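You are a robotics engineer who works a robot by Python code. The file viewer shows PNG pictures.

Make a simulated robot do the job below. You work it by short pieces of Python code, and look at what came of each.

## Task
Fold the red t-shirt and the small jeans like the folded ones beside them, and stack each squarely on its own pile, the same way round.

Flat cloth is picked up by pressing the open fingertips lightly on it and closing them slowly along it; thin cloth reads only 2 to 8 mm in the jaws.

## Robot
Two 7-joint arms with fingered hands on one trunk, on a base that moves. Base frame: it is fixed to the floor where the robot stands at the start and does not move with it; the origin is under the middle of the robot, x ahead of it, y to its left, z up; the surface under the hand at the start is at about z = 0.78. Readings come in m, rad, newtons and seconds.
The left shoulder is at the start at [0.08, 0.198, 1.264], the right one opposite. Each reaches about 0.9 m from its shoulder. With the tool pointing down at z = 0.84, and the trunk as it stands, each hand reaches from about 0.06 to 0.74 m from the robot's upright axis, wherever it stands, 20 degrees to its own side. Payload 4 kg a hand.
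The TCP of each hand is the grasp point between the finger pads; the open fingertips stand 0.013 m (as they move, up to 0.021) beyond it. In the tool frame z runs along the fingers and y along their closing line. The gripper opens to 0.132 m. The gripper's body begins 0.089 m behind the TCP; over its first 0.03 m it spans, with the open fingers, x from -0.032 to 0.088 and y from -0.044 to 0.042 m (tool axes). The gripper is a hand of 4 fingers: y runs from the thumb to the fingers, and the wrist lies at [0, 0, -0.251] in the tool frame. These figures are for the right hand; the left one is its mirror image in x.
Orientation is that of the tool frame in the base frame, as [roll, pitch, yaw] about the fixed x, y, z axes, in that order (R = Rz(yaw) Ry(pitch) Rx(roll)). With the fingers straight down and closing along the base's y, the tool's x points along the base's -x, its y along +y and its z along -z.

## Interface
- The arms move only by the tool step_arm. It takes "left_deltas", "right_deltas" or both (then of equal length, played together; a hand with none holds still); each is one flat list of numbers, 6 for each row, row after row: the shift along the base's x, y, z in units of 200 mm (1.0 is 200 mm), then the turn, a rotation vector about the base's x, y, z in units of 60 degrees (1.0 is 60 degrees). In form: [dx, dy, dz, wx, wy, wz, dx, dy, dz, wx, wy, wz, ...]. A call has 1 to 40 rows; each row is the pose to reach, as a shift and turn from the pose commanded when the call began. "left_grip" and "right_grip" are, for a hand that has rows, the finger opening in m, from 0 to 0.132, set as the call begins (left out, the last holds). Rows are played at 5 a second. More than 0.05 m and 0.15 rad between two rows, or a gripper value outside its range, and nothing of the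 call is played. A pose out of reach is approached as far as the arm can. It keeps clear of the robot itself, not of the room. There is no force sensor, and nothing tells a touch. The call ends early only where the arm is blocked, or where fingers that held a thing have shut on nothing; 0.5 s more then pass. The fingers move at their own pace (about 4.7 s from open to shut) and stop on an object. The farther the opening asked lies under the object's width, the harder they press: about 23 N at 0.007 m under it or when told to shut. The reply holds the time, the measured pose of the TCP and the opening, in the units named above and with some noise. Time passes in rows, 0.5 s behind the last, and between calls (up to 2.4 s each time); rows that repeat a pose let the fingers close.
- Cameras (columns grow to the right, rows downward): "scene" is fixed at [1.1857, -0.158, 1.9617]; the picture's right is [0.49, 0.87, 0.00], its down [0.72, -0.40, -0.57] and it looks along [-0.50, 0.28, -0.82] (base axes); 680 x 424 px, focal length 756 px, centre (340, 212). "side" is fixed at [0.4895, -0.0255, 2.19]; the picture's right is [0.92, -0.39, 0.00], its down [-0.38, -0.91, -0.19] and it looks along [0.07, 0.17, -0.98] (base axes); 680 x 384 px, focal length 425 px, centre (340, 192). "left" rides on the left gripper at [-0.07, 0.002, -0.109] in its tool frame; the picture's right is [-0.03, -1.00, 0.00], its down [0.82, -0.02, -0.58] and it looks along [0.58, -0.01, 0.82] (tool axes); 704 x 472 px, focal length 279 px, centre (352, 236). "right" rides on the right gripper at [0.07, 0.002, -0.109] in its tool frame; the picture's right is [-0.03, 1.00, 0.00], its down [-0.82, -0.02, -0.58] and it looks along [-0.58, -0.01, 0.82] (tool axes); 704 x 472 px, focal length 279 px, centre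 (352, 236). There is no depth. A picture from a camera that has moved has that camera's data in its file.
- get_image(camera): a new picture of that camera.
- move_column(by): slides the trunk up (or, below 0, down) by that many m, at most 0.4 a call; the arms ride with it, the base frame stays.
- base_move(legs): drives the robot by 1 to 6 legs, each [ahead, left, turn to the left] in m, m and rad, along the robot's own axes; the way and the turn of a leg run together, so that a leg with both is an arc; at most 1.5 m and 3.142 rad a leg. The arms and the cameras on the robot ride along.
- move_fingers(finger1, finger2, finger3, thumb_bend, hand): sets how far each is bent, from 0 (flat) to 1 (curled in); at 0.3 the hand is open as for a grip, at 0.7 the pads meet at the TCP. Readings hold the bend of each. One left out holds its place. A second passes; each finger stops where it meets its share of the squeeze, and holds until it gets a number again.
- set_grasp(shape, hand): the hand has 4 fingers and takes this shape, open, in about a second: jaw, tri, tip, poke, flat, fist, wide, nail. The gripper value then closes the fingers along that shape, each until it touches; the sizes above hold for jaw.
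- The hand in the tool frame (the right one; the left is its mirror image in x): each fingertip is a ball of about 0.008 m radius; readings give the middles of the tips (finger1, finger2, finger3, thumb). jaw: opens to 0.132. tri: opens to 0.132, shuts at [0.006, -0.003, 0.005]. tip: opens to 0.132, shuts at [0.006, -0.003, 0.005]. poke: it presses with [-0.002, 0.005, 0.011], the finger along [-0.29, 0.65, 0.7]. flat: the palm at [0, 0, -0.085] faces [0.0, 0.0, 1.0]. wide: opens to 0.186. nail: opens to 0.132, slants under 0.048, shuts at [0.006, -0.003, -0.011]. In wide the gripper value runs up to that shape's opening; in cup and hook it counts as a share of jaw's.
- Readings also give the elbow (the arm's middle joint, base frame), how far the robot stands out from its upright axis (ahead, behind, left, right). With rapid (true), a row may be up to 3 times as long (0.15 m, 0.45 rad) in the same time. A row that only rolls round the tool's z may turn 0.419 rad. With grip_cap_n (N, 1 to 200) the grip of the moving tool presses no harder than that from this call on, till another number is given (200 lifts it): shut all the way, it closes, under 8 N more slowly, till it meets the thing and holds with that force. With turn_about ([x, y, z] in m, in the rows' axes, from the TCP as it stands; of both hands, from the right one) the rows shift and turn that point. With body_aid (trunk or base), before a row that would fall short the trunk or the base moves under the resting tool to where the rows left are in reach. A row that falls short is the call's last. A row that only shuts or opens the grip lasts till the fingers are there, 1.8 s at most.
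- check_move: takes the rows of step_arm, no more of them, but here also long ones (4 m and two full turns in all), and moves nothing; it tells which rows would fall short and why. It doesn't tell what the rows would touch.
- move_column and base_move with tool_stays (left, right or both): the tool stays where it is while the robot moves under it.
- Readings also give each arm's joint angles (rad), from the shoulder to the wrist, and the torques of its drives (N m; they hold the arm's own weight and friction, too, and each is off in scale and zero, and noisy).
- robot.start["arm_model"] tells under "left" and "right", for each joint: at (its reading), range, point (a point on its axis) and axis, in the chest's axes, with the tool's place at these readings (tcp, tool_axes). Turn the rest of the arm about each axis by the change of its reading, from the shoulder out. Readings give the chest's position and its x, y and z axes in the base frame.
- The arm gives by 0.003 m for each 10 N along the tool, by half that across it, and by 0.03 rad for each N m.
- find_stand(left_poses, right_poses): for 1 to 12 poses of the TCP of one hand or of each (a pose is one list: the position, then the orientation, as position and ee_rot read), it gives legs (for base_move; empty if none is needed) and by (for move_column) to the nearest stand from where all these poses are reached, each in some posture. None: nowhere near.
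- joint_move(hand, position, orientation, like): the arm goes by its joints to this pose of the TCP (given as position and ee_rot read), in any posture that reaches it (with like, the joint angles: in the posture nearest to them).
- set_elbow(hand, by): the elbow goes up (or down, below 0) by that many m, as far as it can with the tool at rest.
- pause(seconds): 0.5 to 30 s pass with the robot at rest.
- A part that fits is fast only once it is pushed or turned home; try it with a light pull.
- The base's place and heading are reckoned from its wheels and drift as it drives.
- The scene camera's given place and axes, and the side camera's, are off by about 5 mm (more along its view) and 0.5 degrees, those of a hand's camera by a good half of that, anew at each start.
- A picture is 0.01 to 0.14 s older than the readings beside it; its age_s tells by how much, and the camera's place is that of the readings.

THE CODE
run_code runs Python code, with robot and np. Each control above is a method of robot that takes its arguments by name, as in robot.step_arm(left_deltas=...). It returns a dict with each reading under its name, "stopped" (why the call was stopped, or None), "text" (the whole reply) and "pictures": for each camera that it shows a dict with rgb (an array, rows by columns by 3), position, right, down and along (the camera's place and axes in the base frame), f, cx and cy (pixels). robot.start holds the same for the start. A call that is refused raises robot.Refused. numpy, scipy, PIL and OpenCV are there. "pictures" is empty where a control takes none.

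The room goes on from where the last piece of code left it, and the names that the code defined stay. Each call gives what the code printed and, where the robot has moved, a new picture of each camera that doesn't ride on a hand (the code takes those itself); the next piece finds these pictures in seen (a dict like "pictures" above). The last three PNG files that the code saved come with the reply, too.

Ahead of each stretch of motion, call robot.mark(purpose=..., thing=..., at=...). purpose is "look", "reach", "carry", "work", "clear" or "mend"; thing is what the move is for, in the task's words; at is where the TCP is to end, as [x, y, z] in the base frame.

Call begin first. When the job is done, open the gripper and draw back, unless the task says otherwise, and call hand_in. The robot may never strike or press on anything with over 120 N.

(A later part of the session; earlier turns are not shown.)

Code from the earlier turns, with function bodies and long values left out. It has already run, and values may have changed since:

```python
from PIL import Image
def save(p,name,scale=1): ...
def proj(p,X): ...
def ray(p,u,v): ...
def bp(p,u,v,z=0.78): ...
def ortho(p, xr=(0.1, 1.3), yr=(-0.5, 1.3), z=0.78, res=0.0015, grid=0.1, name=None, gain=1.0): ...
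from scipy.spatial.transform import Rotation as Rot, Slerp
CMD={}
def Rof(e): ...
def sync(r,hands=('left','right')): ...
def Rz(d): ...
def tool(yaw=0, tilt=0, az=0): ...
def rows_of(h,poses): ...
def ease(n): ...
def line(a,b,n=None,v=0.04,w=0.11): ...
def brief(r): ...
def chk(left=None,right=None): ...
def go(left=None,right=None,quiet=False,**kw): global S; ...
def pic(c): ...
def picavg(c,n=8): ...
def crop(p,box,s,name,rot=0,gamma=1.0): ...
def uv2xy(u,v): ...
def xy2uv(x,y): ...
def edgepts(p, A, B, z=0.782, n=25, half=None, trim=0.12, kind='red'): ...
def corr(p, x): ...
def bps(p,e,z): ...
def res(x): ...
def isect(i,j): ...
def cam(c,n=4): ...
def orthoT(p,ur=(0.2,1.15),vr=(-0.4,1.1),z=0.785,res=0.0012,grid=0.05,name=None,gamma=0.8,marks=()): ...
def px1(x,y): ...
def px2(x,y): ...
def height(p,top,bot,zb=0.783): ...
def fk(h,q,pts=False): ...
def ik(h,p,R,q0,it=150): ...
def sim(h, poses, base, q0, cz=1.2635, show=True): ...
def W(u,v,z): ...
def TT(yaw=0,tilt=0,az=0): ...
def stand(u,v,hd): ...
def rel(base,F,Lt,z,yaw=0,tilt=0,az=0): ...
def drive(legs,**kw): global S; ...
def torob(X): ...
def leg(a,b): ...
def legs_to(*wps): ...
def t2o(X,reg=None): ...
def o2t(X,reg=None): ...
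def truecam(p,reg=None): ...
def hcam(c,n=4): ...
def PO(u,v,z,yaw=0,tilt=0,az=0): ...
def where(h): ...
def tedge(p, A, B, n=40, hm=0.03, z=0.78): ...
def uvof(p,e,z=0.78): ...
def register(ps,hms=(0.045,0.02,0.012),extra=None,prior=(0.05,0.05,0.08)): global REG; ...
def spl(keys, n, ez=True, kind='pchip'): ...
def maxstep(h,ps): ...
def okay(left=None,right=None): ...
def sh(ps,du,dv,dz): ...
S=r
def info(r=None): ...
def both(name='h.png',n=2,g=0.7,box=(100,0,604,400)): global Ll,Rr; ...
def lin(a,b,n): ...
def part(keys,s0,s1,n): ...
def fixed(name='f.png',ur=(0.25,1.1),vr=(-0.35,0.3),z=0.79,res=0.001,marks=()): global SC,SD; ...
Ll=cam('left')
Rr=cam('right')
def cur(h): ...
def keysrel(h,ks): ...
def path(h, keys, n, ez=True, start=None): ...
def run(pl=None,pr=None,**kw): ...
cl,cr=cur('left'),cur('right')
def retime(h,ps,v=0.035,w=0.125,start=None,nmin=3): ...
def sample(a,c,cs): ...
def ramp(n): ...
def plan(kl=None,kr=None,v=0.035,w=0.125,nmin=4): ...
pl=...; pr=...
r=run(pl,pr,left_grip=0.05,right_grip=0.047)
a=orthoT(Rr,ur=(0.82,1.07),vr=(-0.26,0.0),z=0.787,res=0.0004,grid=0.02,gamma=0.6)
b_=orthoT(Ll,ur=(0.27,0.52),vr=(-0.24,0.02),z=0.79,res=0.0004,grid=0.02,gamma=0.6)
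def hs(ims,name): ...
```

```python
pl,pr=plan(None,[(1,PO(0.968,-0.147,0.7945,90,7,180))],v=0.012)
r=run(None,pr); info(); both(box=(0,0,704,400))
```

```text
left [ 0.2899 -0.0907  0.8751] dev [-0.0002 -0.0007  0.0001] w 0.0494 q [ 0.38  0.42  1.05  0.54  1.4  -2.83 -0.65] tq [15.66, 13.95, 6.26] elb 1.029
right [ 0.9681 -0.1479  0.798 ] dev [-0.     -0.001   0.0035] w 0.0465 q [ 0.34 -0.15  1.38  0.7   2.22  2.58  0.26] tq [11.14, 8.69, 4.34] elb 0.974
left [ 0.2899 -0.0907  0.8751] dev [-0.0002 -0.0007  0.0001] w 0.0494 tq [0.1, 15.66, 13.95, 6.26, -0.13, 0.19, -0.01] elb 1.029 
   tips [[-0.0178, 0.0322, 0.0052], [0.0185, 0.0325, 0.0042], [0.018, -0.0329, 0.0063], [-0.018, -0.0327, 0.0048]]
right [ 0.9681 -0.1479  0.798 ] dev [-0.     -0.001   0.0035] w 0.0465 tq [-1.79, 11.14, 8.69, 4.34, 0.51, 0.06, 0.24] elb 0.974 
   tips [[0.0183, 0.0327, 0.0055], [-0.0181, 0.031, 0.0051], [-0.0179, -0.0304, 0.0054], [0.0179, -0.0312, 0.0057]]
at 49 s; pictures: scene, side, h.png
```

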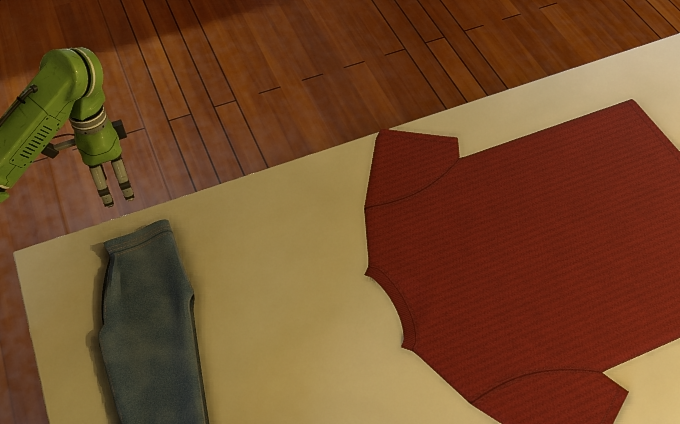

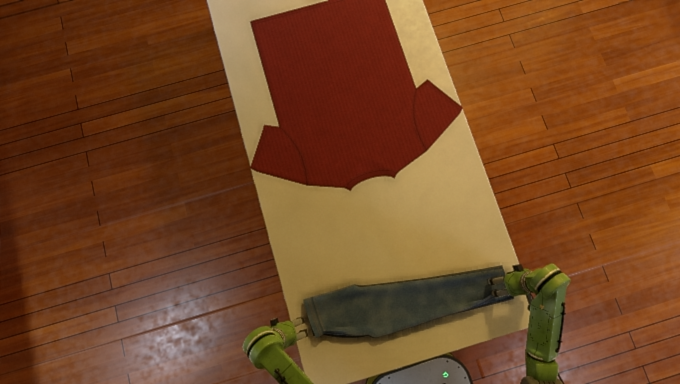

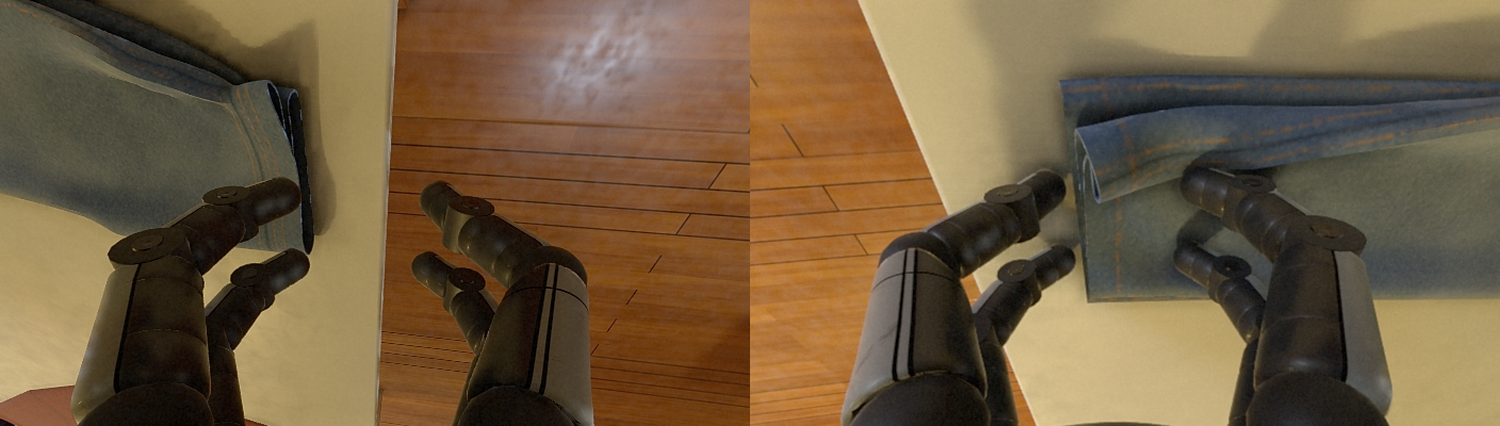

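```python
def tcp_from_inner(ui,zi,d,al,sg):
    # sg=+1: the outer finger lies toward +axis; fingers lean toward -sg by al
    a=np.radians(al); zt=np.array([-sg*np.sin(a),-np.cos(a)]); e=np.array([sg*np.cos(a),-np.sin(a)])
    return np.array([ui,zi])+d/2*e-0.0055*zt
pr=[]
for d,al in zip(np.linspace(0.062,0.02,9)[1:],[9,10.5,12,13.5,15,17,19,20]):
    u,z=tcp_from_inner(0.9365,0.7938,d,al,1); pr.append(PO(u,-0.147,z,90,al,180))
print([ (np.round(xy2uv(*o2t(p[0])[:2]),4),round(p[0][2],4)) for p in pr])
robot.mark(purpose='work',thing='small jeans',at=list(pr[-1][0]))
r=run(None,pr+pr[-1:]*2,right_grip=0.0)
def one(h,name='h.png',g=0.65,box=(100,0,604,400),s=2.2):
    global Ll,Rr
    p=hcam(h,3); crop(p,box,s,name,0,g)
    if h=='left': Ll=p
    else: Rr=p
one('right'); print(S['right_fingertips'])
```

```text
[(array([ 0.9654, -0.147 ]), np.float64(0.7948)), (array([ 0.9628, -0.147 ]), np.float64(0.7945)), (array([ 0.9603, -0.147 ]), np.float64(0.7944)), (array([ 0.9577, -0.147 ]), np.float64(0.7944)), (array([ 0.9552, -0.147 ]), np.float64(0.7945)), (array([ 0.9527, -0.147 ]), np.float64(0.7946)), (array([ 0.9502, -0.147 ]), np.float64(0.7949)), (array([ 0.9478, -0.147 ]), np.float64(0.7955))]
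left [ 0.2901 -0.0904  0.875 ] dev [ 0.0001 -0.0004  0.    ] w 0.0494 q [ 0.38  0.42  1.05  0.54  1.4  -2.83 -0.65] tq [15.35, 14.09, 6.61] elb 1.029
right [ 0.9489 -0.147   0.7984] dev [ 0.0011 -0.0001  0.0029] w 0.0 q [ 0.41 -0.09  1.33  0.66  2.38  2.66  0.2 ] tq [10.96, 8.98, 4.87] elb 0.974
[[0.0175, 0.0073, 0.0075], [-0.0186, 0.0048, 0.0065], [-0.0177, -0.011, 0.0069], [0.0179, -0.0085, 0.0051]]
at 52 s; pictures: scene, side, h.png
```

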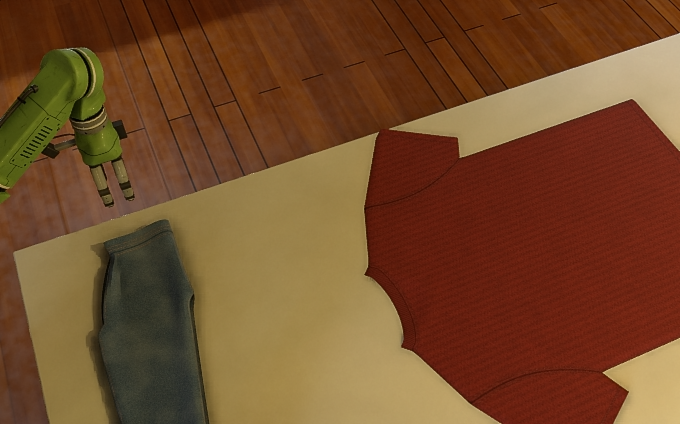

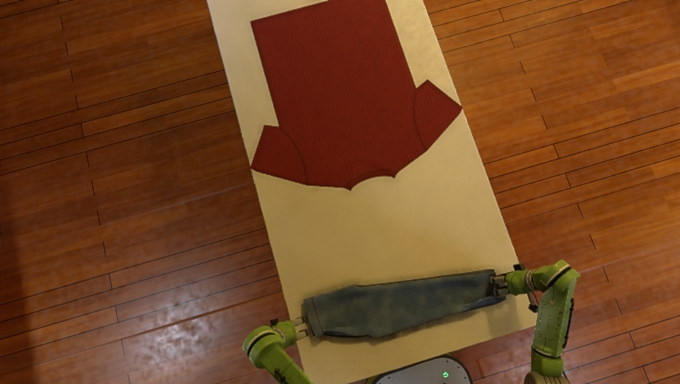

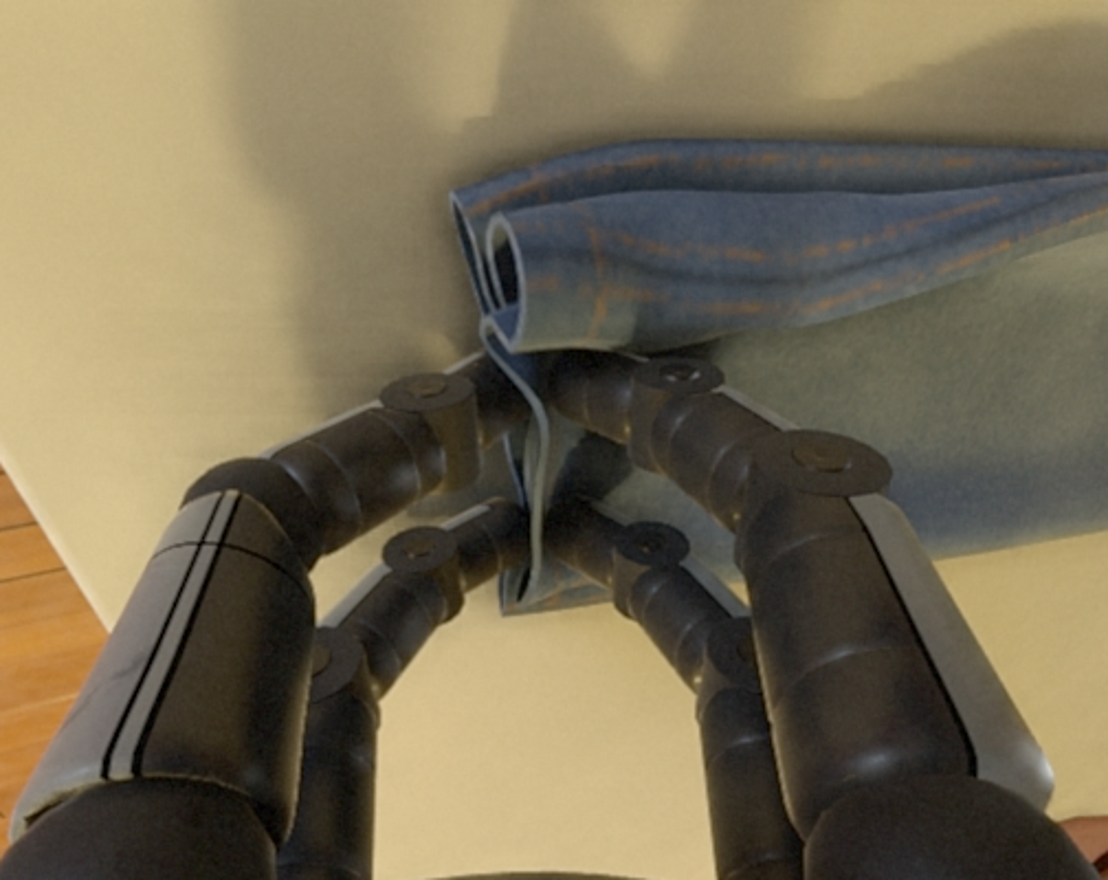

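```python
fixed('f0.png',ur=(0.55,1.1),vr=(-0.3,0.05),res=0.0007)
c=cur('right')
pl,pr=plan(None,[(0.4,PO(0.940,-0.147,0.818,90,18,180)),(1,PO(0.915,-0.147,0.85,90,14,180))],v=0.014)
r=run(None,pr); one('right'); print(S['right_fingertips']); fixed('f.png',ur=(0.55,1.1),vr=(-0.3,0.05),res=0.0007)
```

```text
left [ 0.2902 -0.0899  0.875 ] dev [0.0002 0.     0.    ] w 0.0494 q [ 0.38  0.42  1.06  0.54  1.4  -2.83 -0.65] tq [14.68, 13.81, 6.47] elb 1.029
right [ 0.9149 -0.1474  0.8508] dev [-0.0001 -0.0004  0.0008] w 0.0 q [ 0.29 -0.17  1.57  0.6   2.19  2.79  0.19] tq [13.47, 10.75, 6.3] elb 1.003
[[0.0175, 0.0073, 0.0075], [-0.018, 0.0053, 0.0059], [-0.0177, -0.011, 0.0069], [0.0179, -0.0085, 0.0051]]
at 54 s; pictures: scene, side, f0.png, h.png, f.png
```

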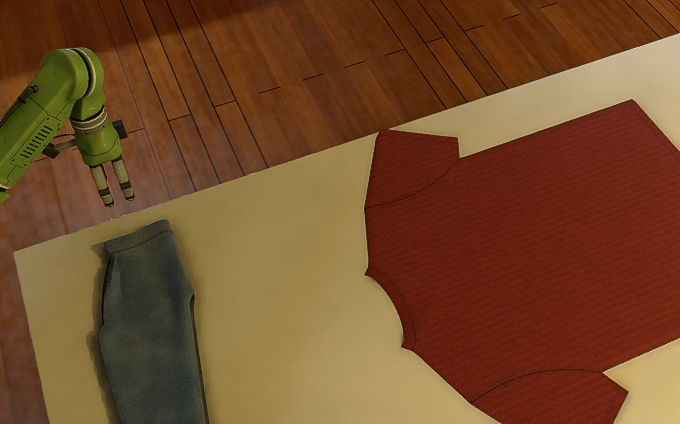

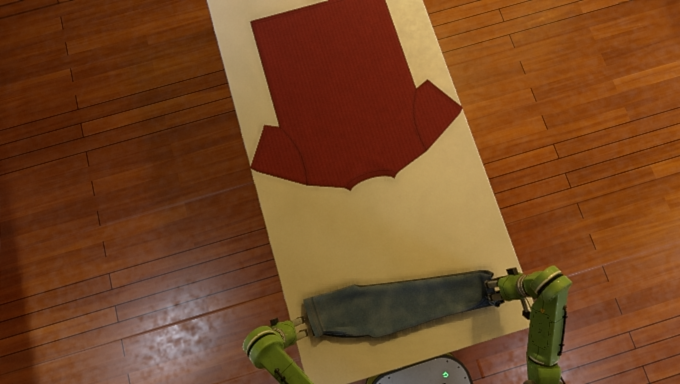

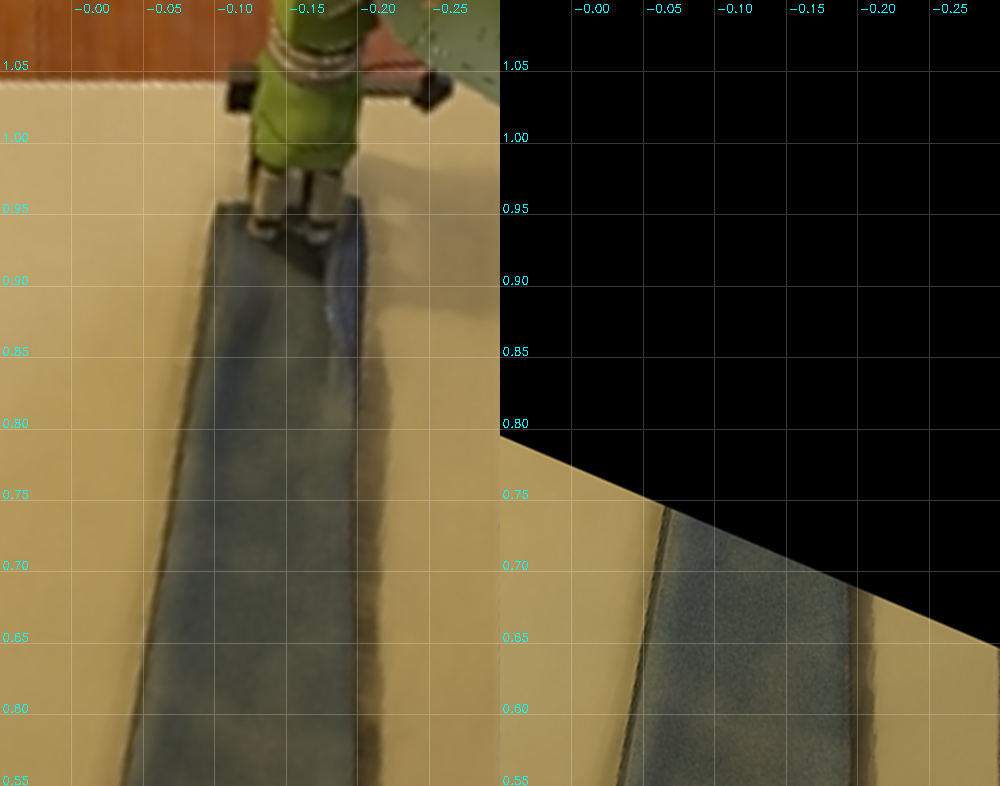

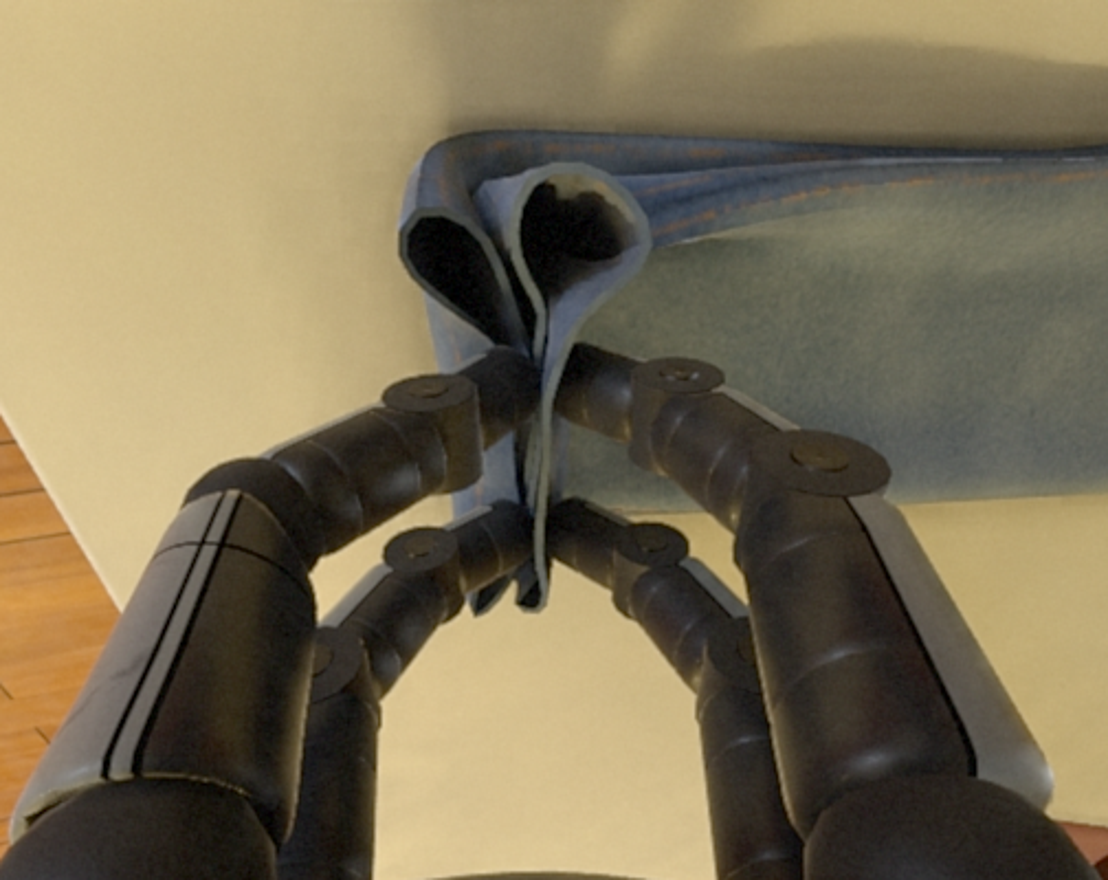

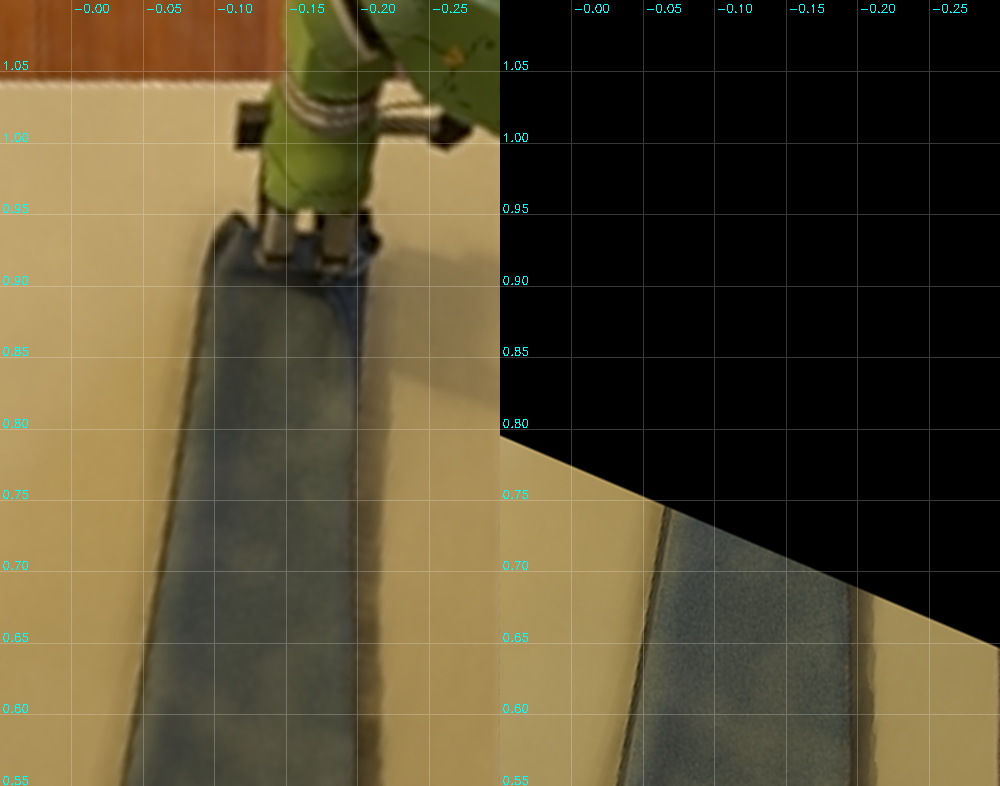

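```python
pl,pr=plan(None,[(0.22,PO(0.868,-0.147,0.893,90,4,180)),(0.45,PO(0.80,-0.147,0.912,90,10,0)),(0.72,PO(0.72,-0.147,0.878,90,25,0)),(1,PO(0.646,-0.147,0.82,90,37,0))],v=0.022,w=0.1)
robot.mark(purpose='work',thing='small jeans',at=list(pr[-1][0]))
r=run(None,pr)
if r: one('right',box=(0,0,704,400),s=1.6); fixed('f.png',ur=(0.3,0.95),vr=(-0.3,0.05),res=0.0007,z=0.795)
```

```text
['right hand would fall short: row 3, 4, 5, 6, 7, 8, 9, 10, 11 (row 3: joint 3, 6 at its end (1 is at the shoulder); short by 0.007 m and 0.017 rad; another posture of the ']
at 54 s; pictures: scene, side
```

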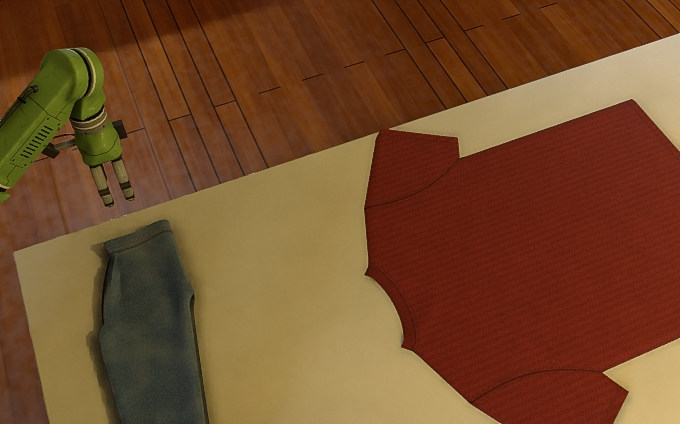

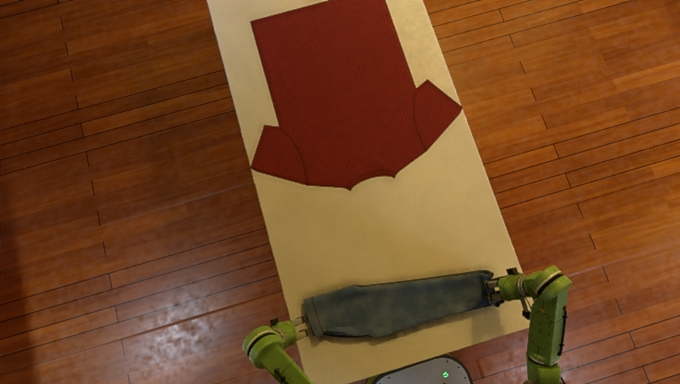

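```python
def emu(h,ps,du=0,dv=0,dz=0,first=None):
    ps=sh(([first] if first is not None else [CMD[h]])+ps,du,dv,dz)
    ps=ps[:1]+ps[1::2]+ps[-1:]
    return okay(**{h:(line(CMD[h],ps[0],n=8)+ps[1:])[:40]})
for tl_ in (30,37):
    pl,pr=plan(None,[(0.22,PO(0.868,-0.147,0.893,90,4,180)),(0.45,PO(0.80,-0.147,0.912,90,8,0)),(0.72,PO(0.72,-0.147,0.878,90,tl_*0.67,0)),(0.9,PO(0.646,-0.147,0.82,90,tl_,0)),(1,PO(0.61,-0.147,0.85,90,tl_-3,0))],v=0.022,w=0.1)
    kl=[(0.25,PO(0.43,-0.09,0.90,-90,8,0)),(0.5,PO(0.57,-0.09,0.97,-90,8,180)),(0.75,PO(0.70,-0.09,0.92,-90,tl_*0.67,180)),(1,PO(0.79,-0.09,0.84,-90,tl_,180))]
    pl=path('left',kl,20,start=PO(0.375,-0.09,0.80,-90,18,0))
    for dz in (-0.1,-0.16,-0.22):
        print(tl_,dz,emu('right',pr,dz=dz),emu('left',pl,dz=dz,first=PO(0.375,-0.09,0.80,-90,18,0)))
```

```text
30 -0.1 ok ['left hand would fall short: row 17, 18, 19 (row 17: the arm is stretched; short by 0.01 m and 0.017 rad; no clear posture reaches the last pose from here; it does with th']
30 -0.16 ok ['left hand would fall short: row 17, 18, 19 (row 17: the arm is stretched; short by 0.03 m and 0.035 rad; no clear posture reaches the last pose from here; it does with th']
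30 -0.22 ok ['left hand would fall short: row 16, 17, 18, 19 (row 16: the arm is stretched; short by 0.004 m and 0.0 rad; no clear posture reaches the last pose from here; it does with']
37 -0.1 ok ['left hand would fall short: row 17, 18, 19 (row 17: the arm is stretched; short by 0.03 m and 0.052 rad; no clear posture reaches the last pose from here; it does with th']
37 -0.16 ok ['left hand would fall short: row 17, 18, 19 (row 17: the arm is stretched; short by 0.046 m and 0.087 rad; no clear posture reaches the last pose from here; it does with t']
37 -0.22 ['right hand would fall short: row 18, 19, 20 (row 18: the arm is stretched; short by 0.023 m and 0.035 rad; the last pose is in reach with the trunk moved by -0.05 m; with'] ['left hand would fall short: row 16, 17, 18, 19 (row 16: the arm is stretched; short by 0.019 m and 0.035 rad; no clear posture reaches the last pose from here; it does wi']
at 54 s; pictures: scene, side
```

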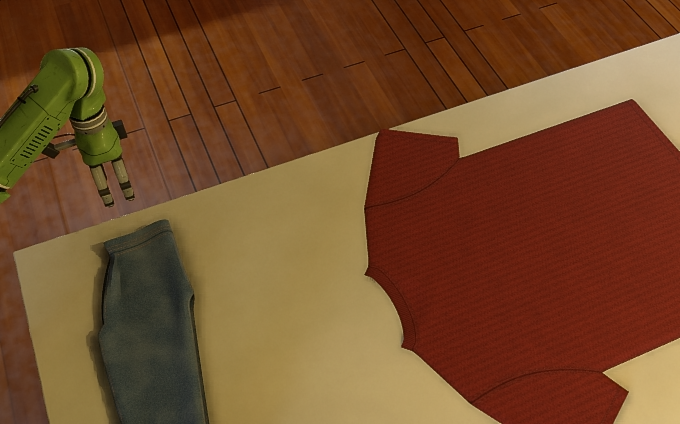

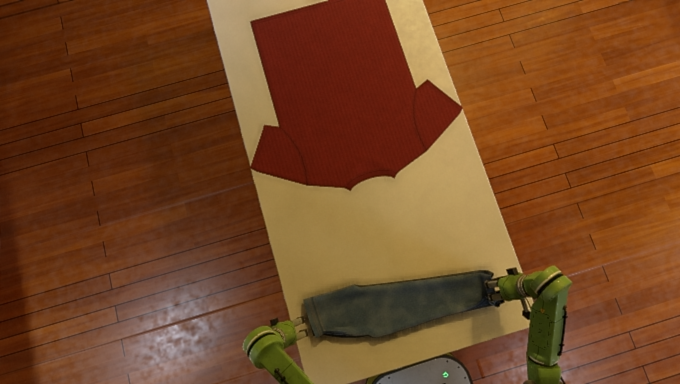

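```python
keep=CMD['right']
r=robot.move_column(by=0.12,tool_stays='right'); S=r; sync(r); print(r['stopped'],where('right'),r['chest position'])
pl,pr=plan(None,[(0.22,PO(0.868,-0.147,0.893,90,4,180)),(0.45,PO(0.80,-0.147,0.912,90,8,0)),(0.72,PO(0.72,-0.147,0.878,90,23,0)),(1,PO(0.646,-0.147,0.82,90,35,0))],v=0.022,w=0.1)
r=run(None,pr)
if r: one('right',box=(0,0,704,400),s=1.6); fixed('f.png',ur=(0.3,0.95),vr=(-0.3,0.05),res=0.0007,z=0.795)
```

```text
None [ 0.9144 -0.1476  0.8492] [0.5828, -0.7323, 1.1857]
['right hand would fall short: row 6, 7, 8, 9 (row 6: joint 3, 6 at its end (1 is at the shoulder); short by 0.01 m and 0.035 rad; another posture of the arm reaches the la']
at 56 s; pictures: scene, side
```

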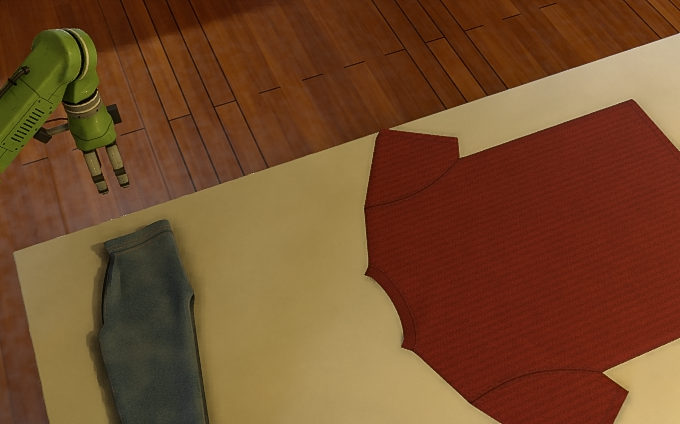

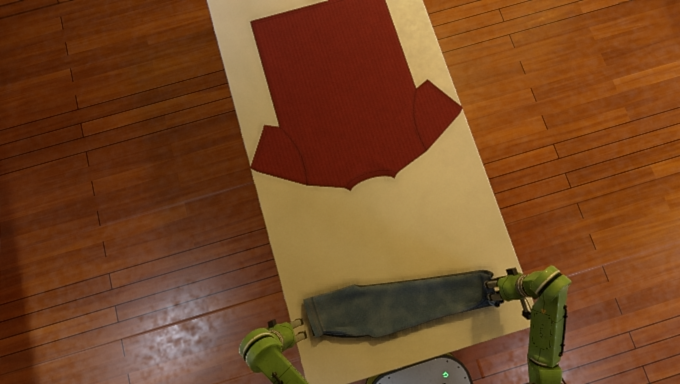

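```python
print(S['text'])
```

```text
time: 56.4
left_position: [0.2976, -0.1187, 0.9139]
left_ee_rot: [3.019, 0.0, 1.417]
left_grip_width: 0.0494
left_shape: jaw
left_bend: [0.55, 0.55, 0.55, 0.55]
left_fingertips: [[-0.0178, 0.0322, 0.0052], [0.0185, 0.0325, 0.0042], [0.018, -0.0329, 0.0063], [-0.018, -0.0327, 0.0048]]
left_joint angles: [0.377, 0.431, 1.133, 0.447, 1.393, -2.829, -0.651]
left_joint torques: [0.52, 14.92, 14.11, 6.38, 0.0, 0.07, 0.12]
left_elbow: [0.339, -0.4, 1.068]
right_position: [0.9057, -0.2708, 0.8492]
right_ee_rot: [2.888, 0.002, -1.726]
right_grip_width: 0.0
right_shape: jaw
right_bend: [0.7, 0.71, 0.68, 0.7]
right_fingertips: [[0.0175, 0.0073, 0.0075], [-0.018, 0.0053, 0.0059], [-0.0177, -0.011, 0.0069], [0.0179, -0.0085, 0.0051]]
right_joint angles: [0.291, -0.188, 1.499, 0.646, 2.278, 2.684, 0.278]
right_joint torques: [-0.63, 13.66, 11.69, 6.02, 0.48, 0.2, 0.22]
right_elbow: [0.846, -0.554, 1.013]
right hand out of reach, approached as far as the arm can: row 1
trunk travel left (down, up): [-0.595, 0.245]
robot x, y, heading: [0.5842, -0.7369, 1.441]
stands out: [0.64, 0.28, 0.45, 0.38]
chest position: [0.5828, -0.7323, 1.1857]
chest axes: [[0.1293, 0.9916, -0.0027], [-0.9916, 0.1293, -0.0003], [0.0001, 0.0027, 1.0]]
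at 56 s; pictures: none, as the robot has not moved
```

```python
r=robot.move_column(by=0.06); S=r; sync(r); print(r['stopped'],where('right'),r['chest position'])
pl,pr=plan(None,[(0.2,PO(0.868,-0.147,0.915,90,4,180)),(0.42,PO(0.80,-0.147,0.912,90,8,0)),(0.72,PO(0.72,-0.147,0.876,90,23,0)),(1,PO(0.646,-0.147,0.82,90,35,0))],v=0.022,w=0.1)
r=run(None,pr)
if r: one('right',box=(0,0,704,400),s=1.6); fixed('f.png',ur=(0.3,0.95),vr=(-0.3,0.05),res=0.0007,z=0.795)
```

```text
None [ 0.9139 -0.1474  0.9088] [0.5827, -0.7319, 1.2437]
left [ 0.2895 -0.0901  0.9734] dev [-0.0009  0.      0.0003] w 0.0494 q [ 0.38  0.43  1.15  0.42  1.37 -2.81 -0.67] tq [14.91, 14.44, 6.24] elb 1.13
right [ 0.6464 -0.1466  0.8205] dev [0.0005 0.0004 0.0005] w 0.0 q [-0.68  0.48  0.71  0.37  1.66  2.52  1.19] tq [20.01, 11.9, 6.25] elb 1.068
at 62 s; pictures: scene, side, h.png, f.png
```

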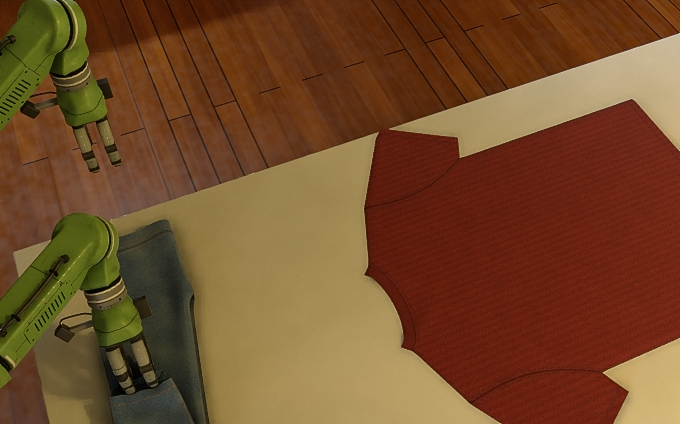

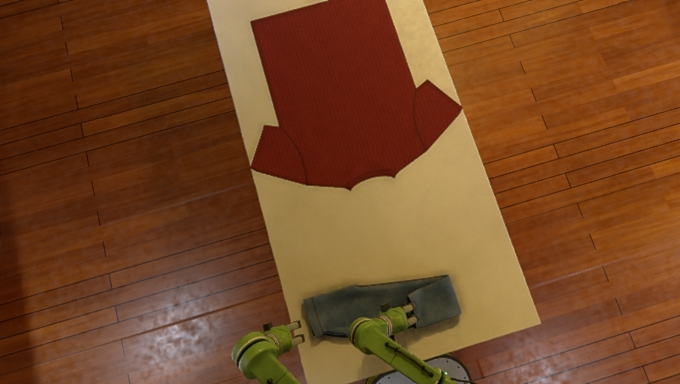

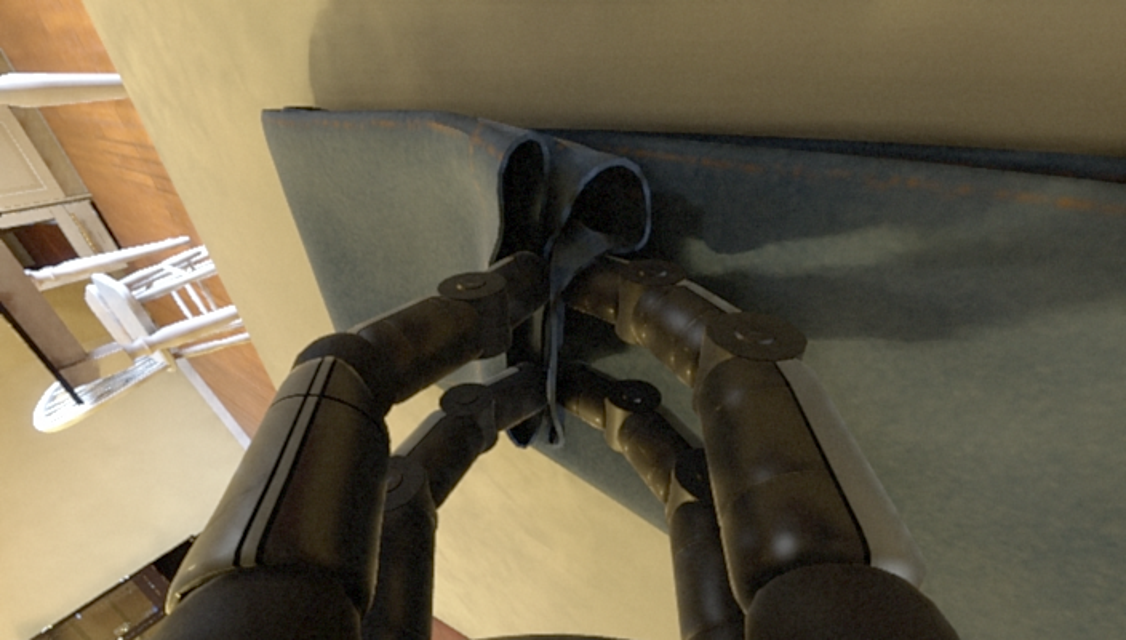

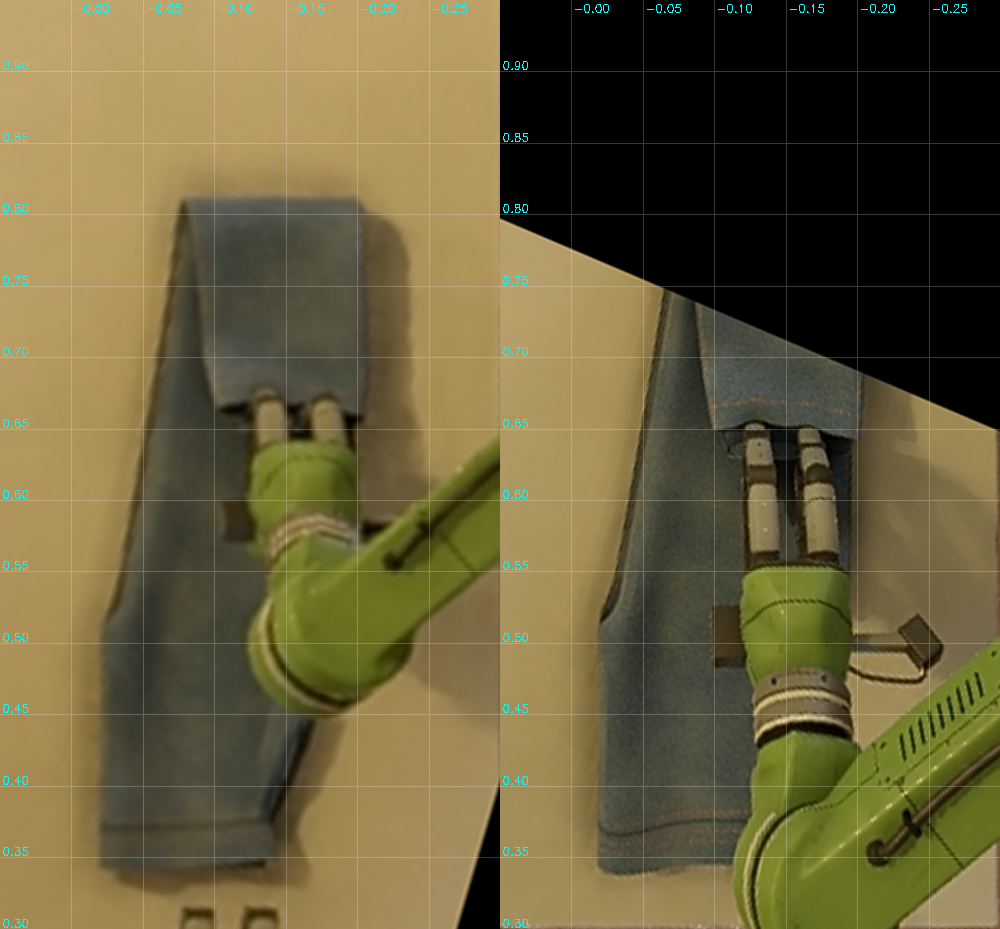

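```python
pr=path('right',[(0.4,PO(0.642,-0.147,0.826,90,35,0)),(1,PO(0.612,-0.147,0.842,90,33,0))],7,ez=False)
st=pr[-1]
a,c=retime('right',path('right',[(0.15,PO(0.615,-0.15,0.875,90,24,0)),(0.5,PO(0.80,-0.18,0.89,90,5,180)),(1,PO(1.02,-0.23,0.87,90,35,180))],100,ez=False,start=st),v=0.04,w=0.12,start=st)
n=int(c[-1]+2.7); pr=pr+sample(a,c,ramp(n)*c[-1])
a,c=retime('left',path('left',[(0.6,PO(0.34,-0.088,0.89,-90,8,0)),(1,PO(0.364,-0.088,0.845,-90,8,0))],60,ez=False))
m=len(pr)-12; pl=[CMD['left']]*12+sample(a,c,ramp(m)*c[-1]); print(len(pr))
robot.mark(purpose='clear',thing='small jeans',at=list(pr[-1][0]))
r=run(pl,pr,right_grip=0.045)
if r: both(box=(0,0,704,400)); fixed('f.png',ur=(0.3,0.95),vr=(-0.3,0.05),res=0.0007,z=0.795)
```

```text
24
left [ 0.3644 -0.0886  0.8465] dev [ 0.0003 -0.0006  0.0015] w 0.0494 q [ 0.25  0.22  0.94  0.68  1.04 -2.39 -0.9 ] tq [13.12, 14.53, 6.7] elb 1.05
right [ 1.0207 -0.2295  0.8698] dev [ 0.0008  0.0004 -0.0002] w 0.0439 q [ 0.75 -0.14  1.49  0.33  2.37  2.84 -0.28] tq [12.79, 11.67, 6.52] elb 1.08
at 69 s; pictures: scene, side, h.png, f.png
```

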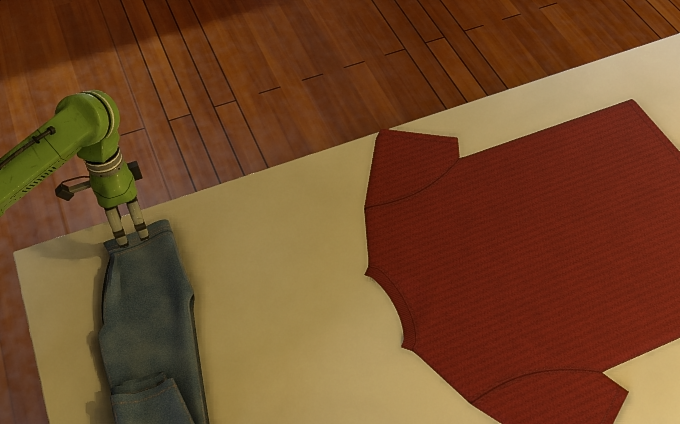

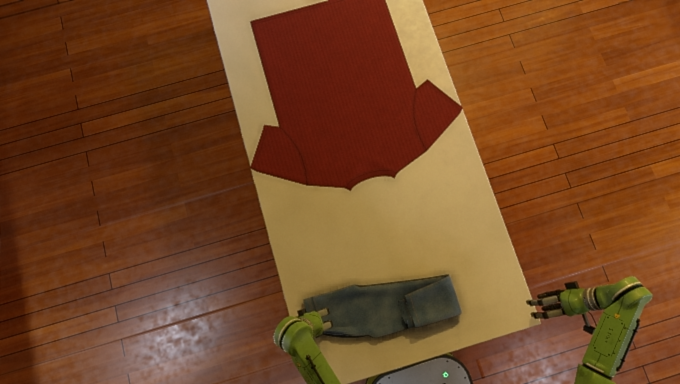

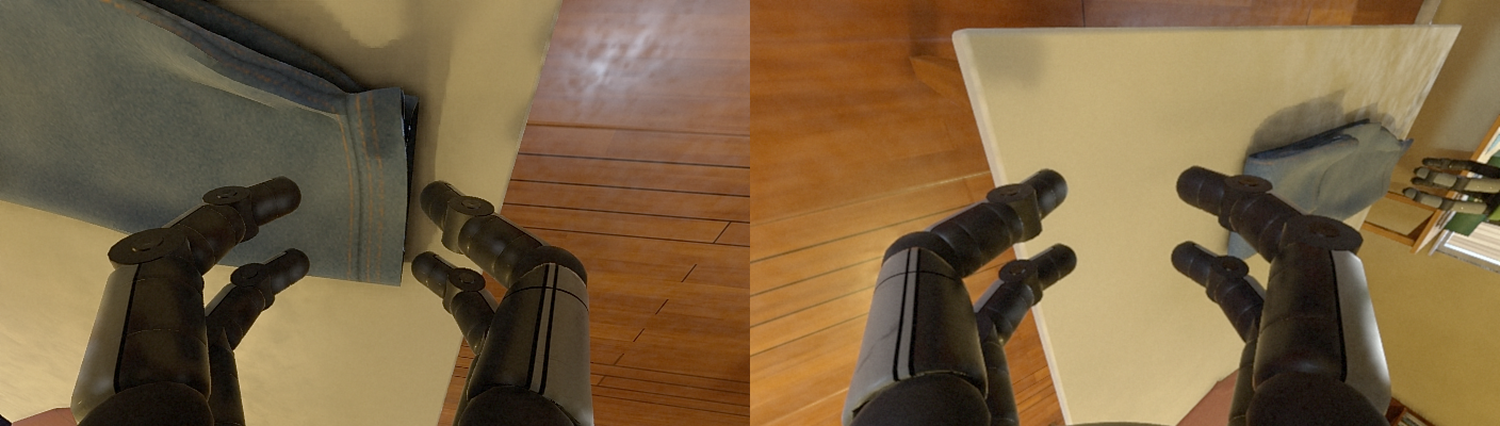

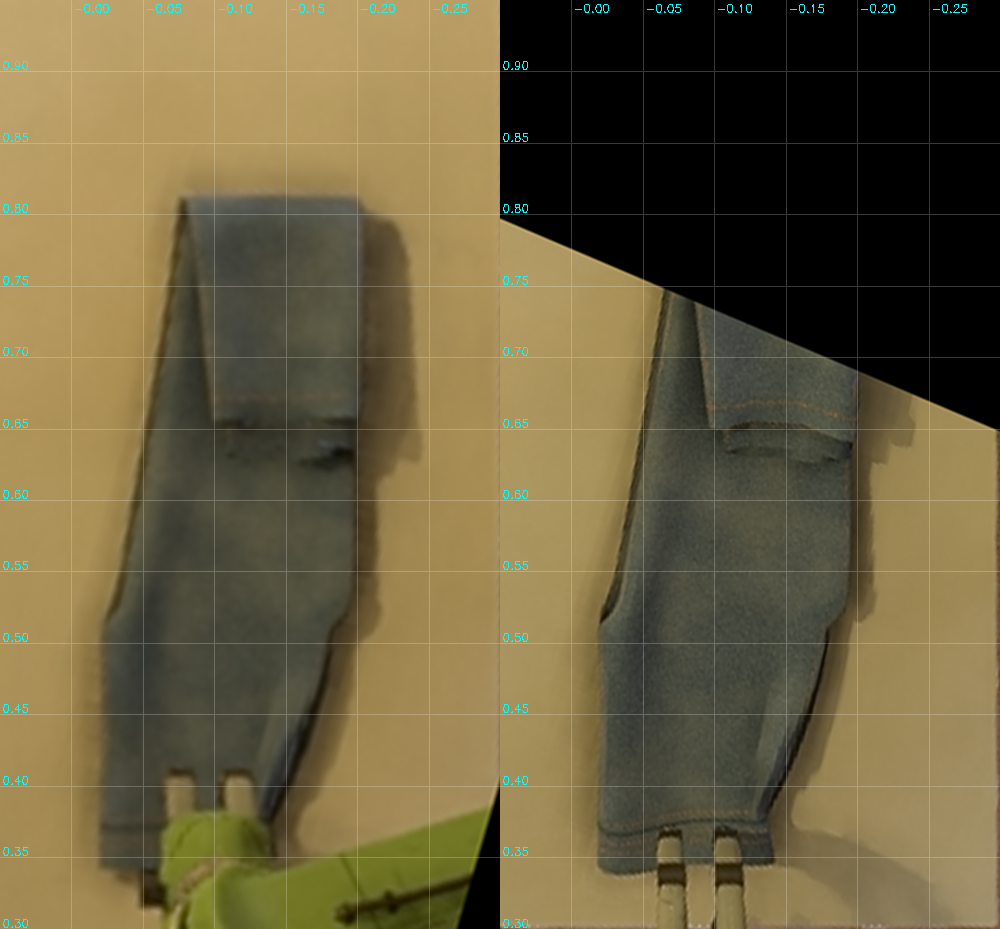

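```python
def waistkeys(tl_): return [(0.1,PO(0.395,-0.083,0.83,-90,17,0)),(0.28,PO(0.465,-0.083,0.915,-90,10,0)),(0.5,PO(0.58,-0.083,0.965,-90,4,180)),(0.74,PO(0.71,-0.083,0.92,-90,tl_*0.62,180)),(0.92,PO(0.79,-0.083,0.845,-90,tl_,180)),(1,PO(0.82,-0.083,0.865,-90,tl_,180))]
f0=PO(0.385,-0.083,0.798,-90,20,0)
for du,dv,dz in [(0,0,0),(-0.03,-0.03,0),(-0.03,-0.03,-0.04),(-0.03,-0.06,-0.05),(-0.06,-0.03,-0.05)]:
    for tl_ in (20,30):
        print(du,dv,dz,tl_,emu('left',path('left',waistkeys(tl_),24,start=f0,ez=False),du,dv,dz,first=f0))
```

```text
0 0 0 20 ['left hand would fall short: row 20, 21 (row 20: the arm is stretched; short by 0.033 m and 0.017 rad; no clear posture reaches the last pose from here; it does with the b']
0 0 0 30 ['left hand would fall short: row 19, 20, 21 (row 19: the arm is stretched; short by 0.032 m and 0.052 rad; no clear posture reaches the last pose from here; it does with t']
-0.03 -0.03 0 20 ok
-0.03 -0.03 0 30 ['left hand would fall short: row 20, 21 (row 20: the arm is stretched; short by 0.018 m and 0.017 rad; the last pose is in reach with the trunk moved by -0.15 m; with body']
-0.03 -0.03 -0.04 20 ok
-0.03 -0.03 -0.04 30 ['left hand would fall short: row 20, 21 (row 20: the arm is stretched; short by 0.033 m and 0.017 rad; the last pose is in reach with the trunk moved by -0.2 m; with body_']
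-0.03 -0.06 -0.05 20 ok
-0.03 -0.06 -0.05 30 ['left hand would fall short: row 20, 21 (row 20: the arm is stretched; short by 0.01 m and 0.0 rad; the last pose is in reach with the trunk moved by -0.05 m; with body_ai']
-0.06 -0.03 -0.05 20 ok
-0.06 -0.03 -0.05 30 ['left hand would fall short: row 20, 21 (row 20: the arm is stretched; short by 0.012 m and 0.0 rad; the last pose is in reach with the trunk moved by -0.05 m; with body_a']
at 69 s; pictures: scene, side
```

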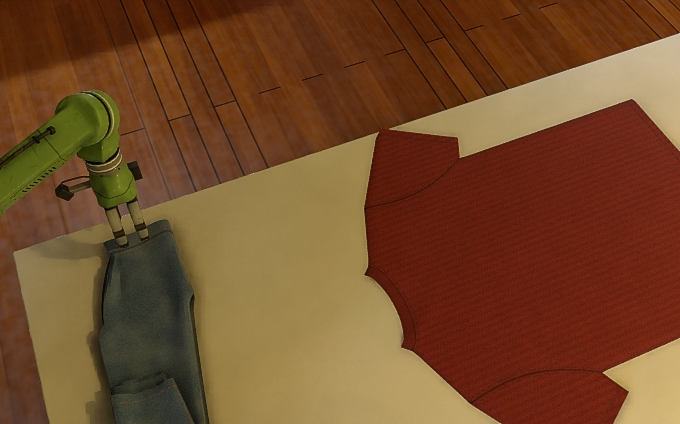

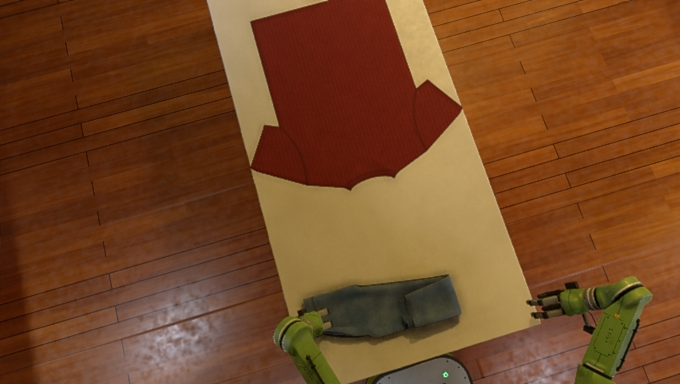

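```python
robot.mark(purpose='reach',thing='small jeans',at=list(PO(0.364,-0.083,0.795)[0]))
r=robot.base_move(legs=[[0.05,-0.04,0.0]],tool_stays='left'); S=r; sync(r); print(r['stopped'],[l for l in r['text'].split('\n') if 'reach' in l])
Ll=cam('left'); Rr=cam('right'); register([Ll,Rr],hms=(0.015,0.01),prior=(0.003,0.003,0.005)); print(where('left'),where('right'))
Ll=truecam(Ll); orthoT(Ll,ur=(0.27,0.52),vr=(-0.24,0.02),z=0.795,res=0.0004,grid=0.02,gamma=0.6,name='o1.png')
print(emu('left',path('left',waistkeys(24),24,start=f0,ez=False),first=f0))
```

```text
None []
near 15 res -0.0011 sd 0.0002
far 23 res 0.0007 sd 0.0005
REG [ 0.0301  0.0117 -0.042 ] robot in table axes [ 0.697 -0.603] 90.9
[ 0.3574 -0.0877  0.8462] [ 1.052  -0.1807  0.8702]
ok
at 71 s; pictures: scene, side, o1.png
```

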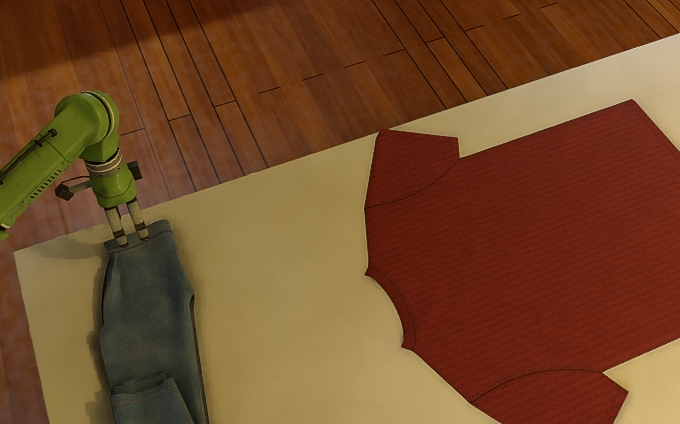

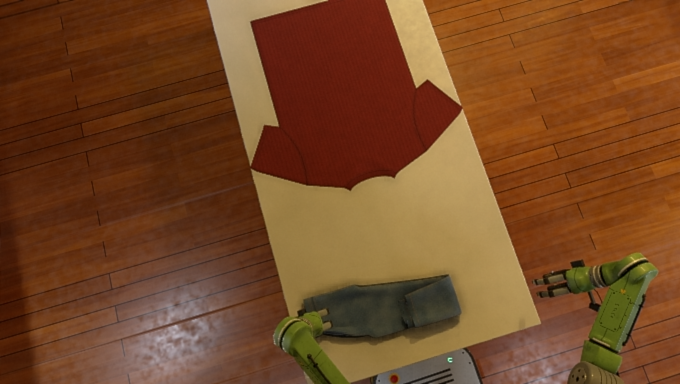

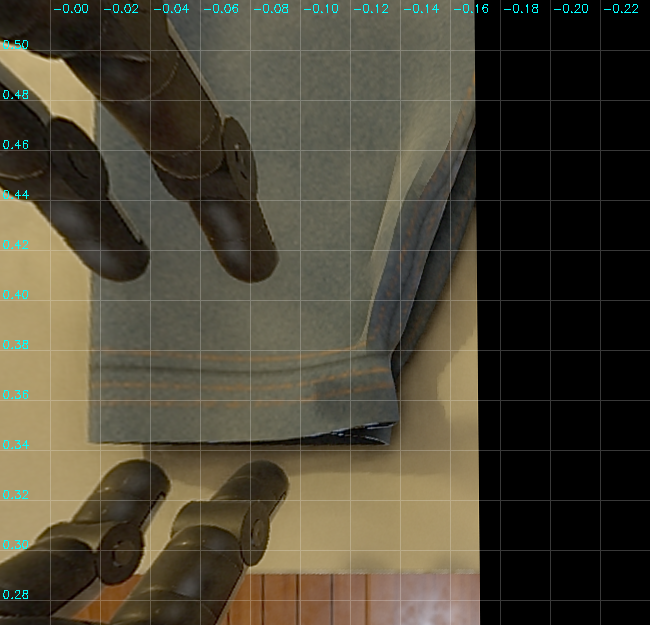

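```python
pl,_=plan([(0.5,PO(0.362,-0.084,0.82,-90,8,0)),(1,PO(0.363,-0.083,0.796,-90,8,0))],None,v=0.013)
r=run(pl,None)
if r and r['left_position'][2]<0.803:
    pl=[]
    for d,al in zip(np.linspace(0.0654,0.02,10)[1:],[9,10,11,12.5,14,15.5,17,19,20]):
        u,z=tcp_from_inner(0.396,0.7945,d,al,-1); pl.append(PO(u,-0.083,z,-90,al,0))
    robot.mark(purpose='work',thing='small jeans',at=list(pl[-1][0]))
    r=run(pl+pl[-1:]*2,None,left_grip=0.0)
one('left'); print(S['left_fingertips']); fixed('f.png',ur=(0.3,0.95),vr=(-0.3,0.05),res=0.0007,z=0.795)
```

```text
left [ 0.3631 -0.0826  0.7984] dev [0.0001 0.0004 0.0024] w 0.0494 q [ 0.34  0.06  0.92  0.8   0.98 -2.31 -1.06] tq [10.04, 12.07, 5.51] elb 1.018
right [ 1.0528 -0.1808  0.8699] dev [ 0.0008 -0.0002 -0.0003] w 0.0439 q [ 0.75 -0.14  1.49  0.33  2.37  2.84 -0.28] tq [13.69, 11.28, 5.95] elb 1.08
left [ 0.3842 -0.0814  0.7993] dev [-0.0003  0.0016  0.0031] w 0.0005 q [ 0.4   0.11  0.93  0.68  1.2  -2.34 -1.05] tq [9.71, 11.29, 4.2] elb 1.028
right [ 1.0527 -0.1806  0.87  ] dev [ 0.0007  0.     -0.0002] w 0.0439 q [ 0.75 -0.14  1.49  0.33  2.37  2.84 -0.28] tq [13.86, 11.54, 5.55] elb 1.08
[[-0.0181, 0.0084, 0.0066], [0.0182, 0.0089, 0.0047], [0.0182, -0.0104, 0.0065], [-0.0182, -0.0085, 0.005]]
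at 75 s; pictures: scene, side, h.png, f.png
```

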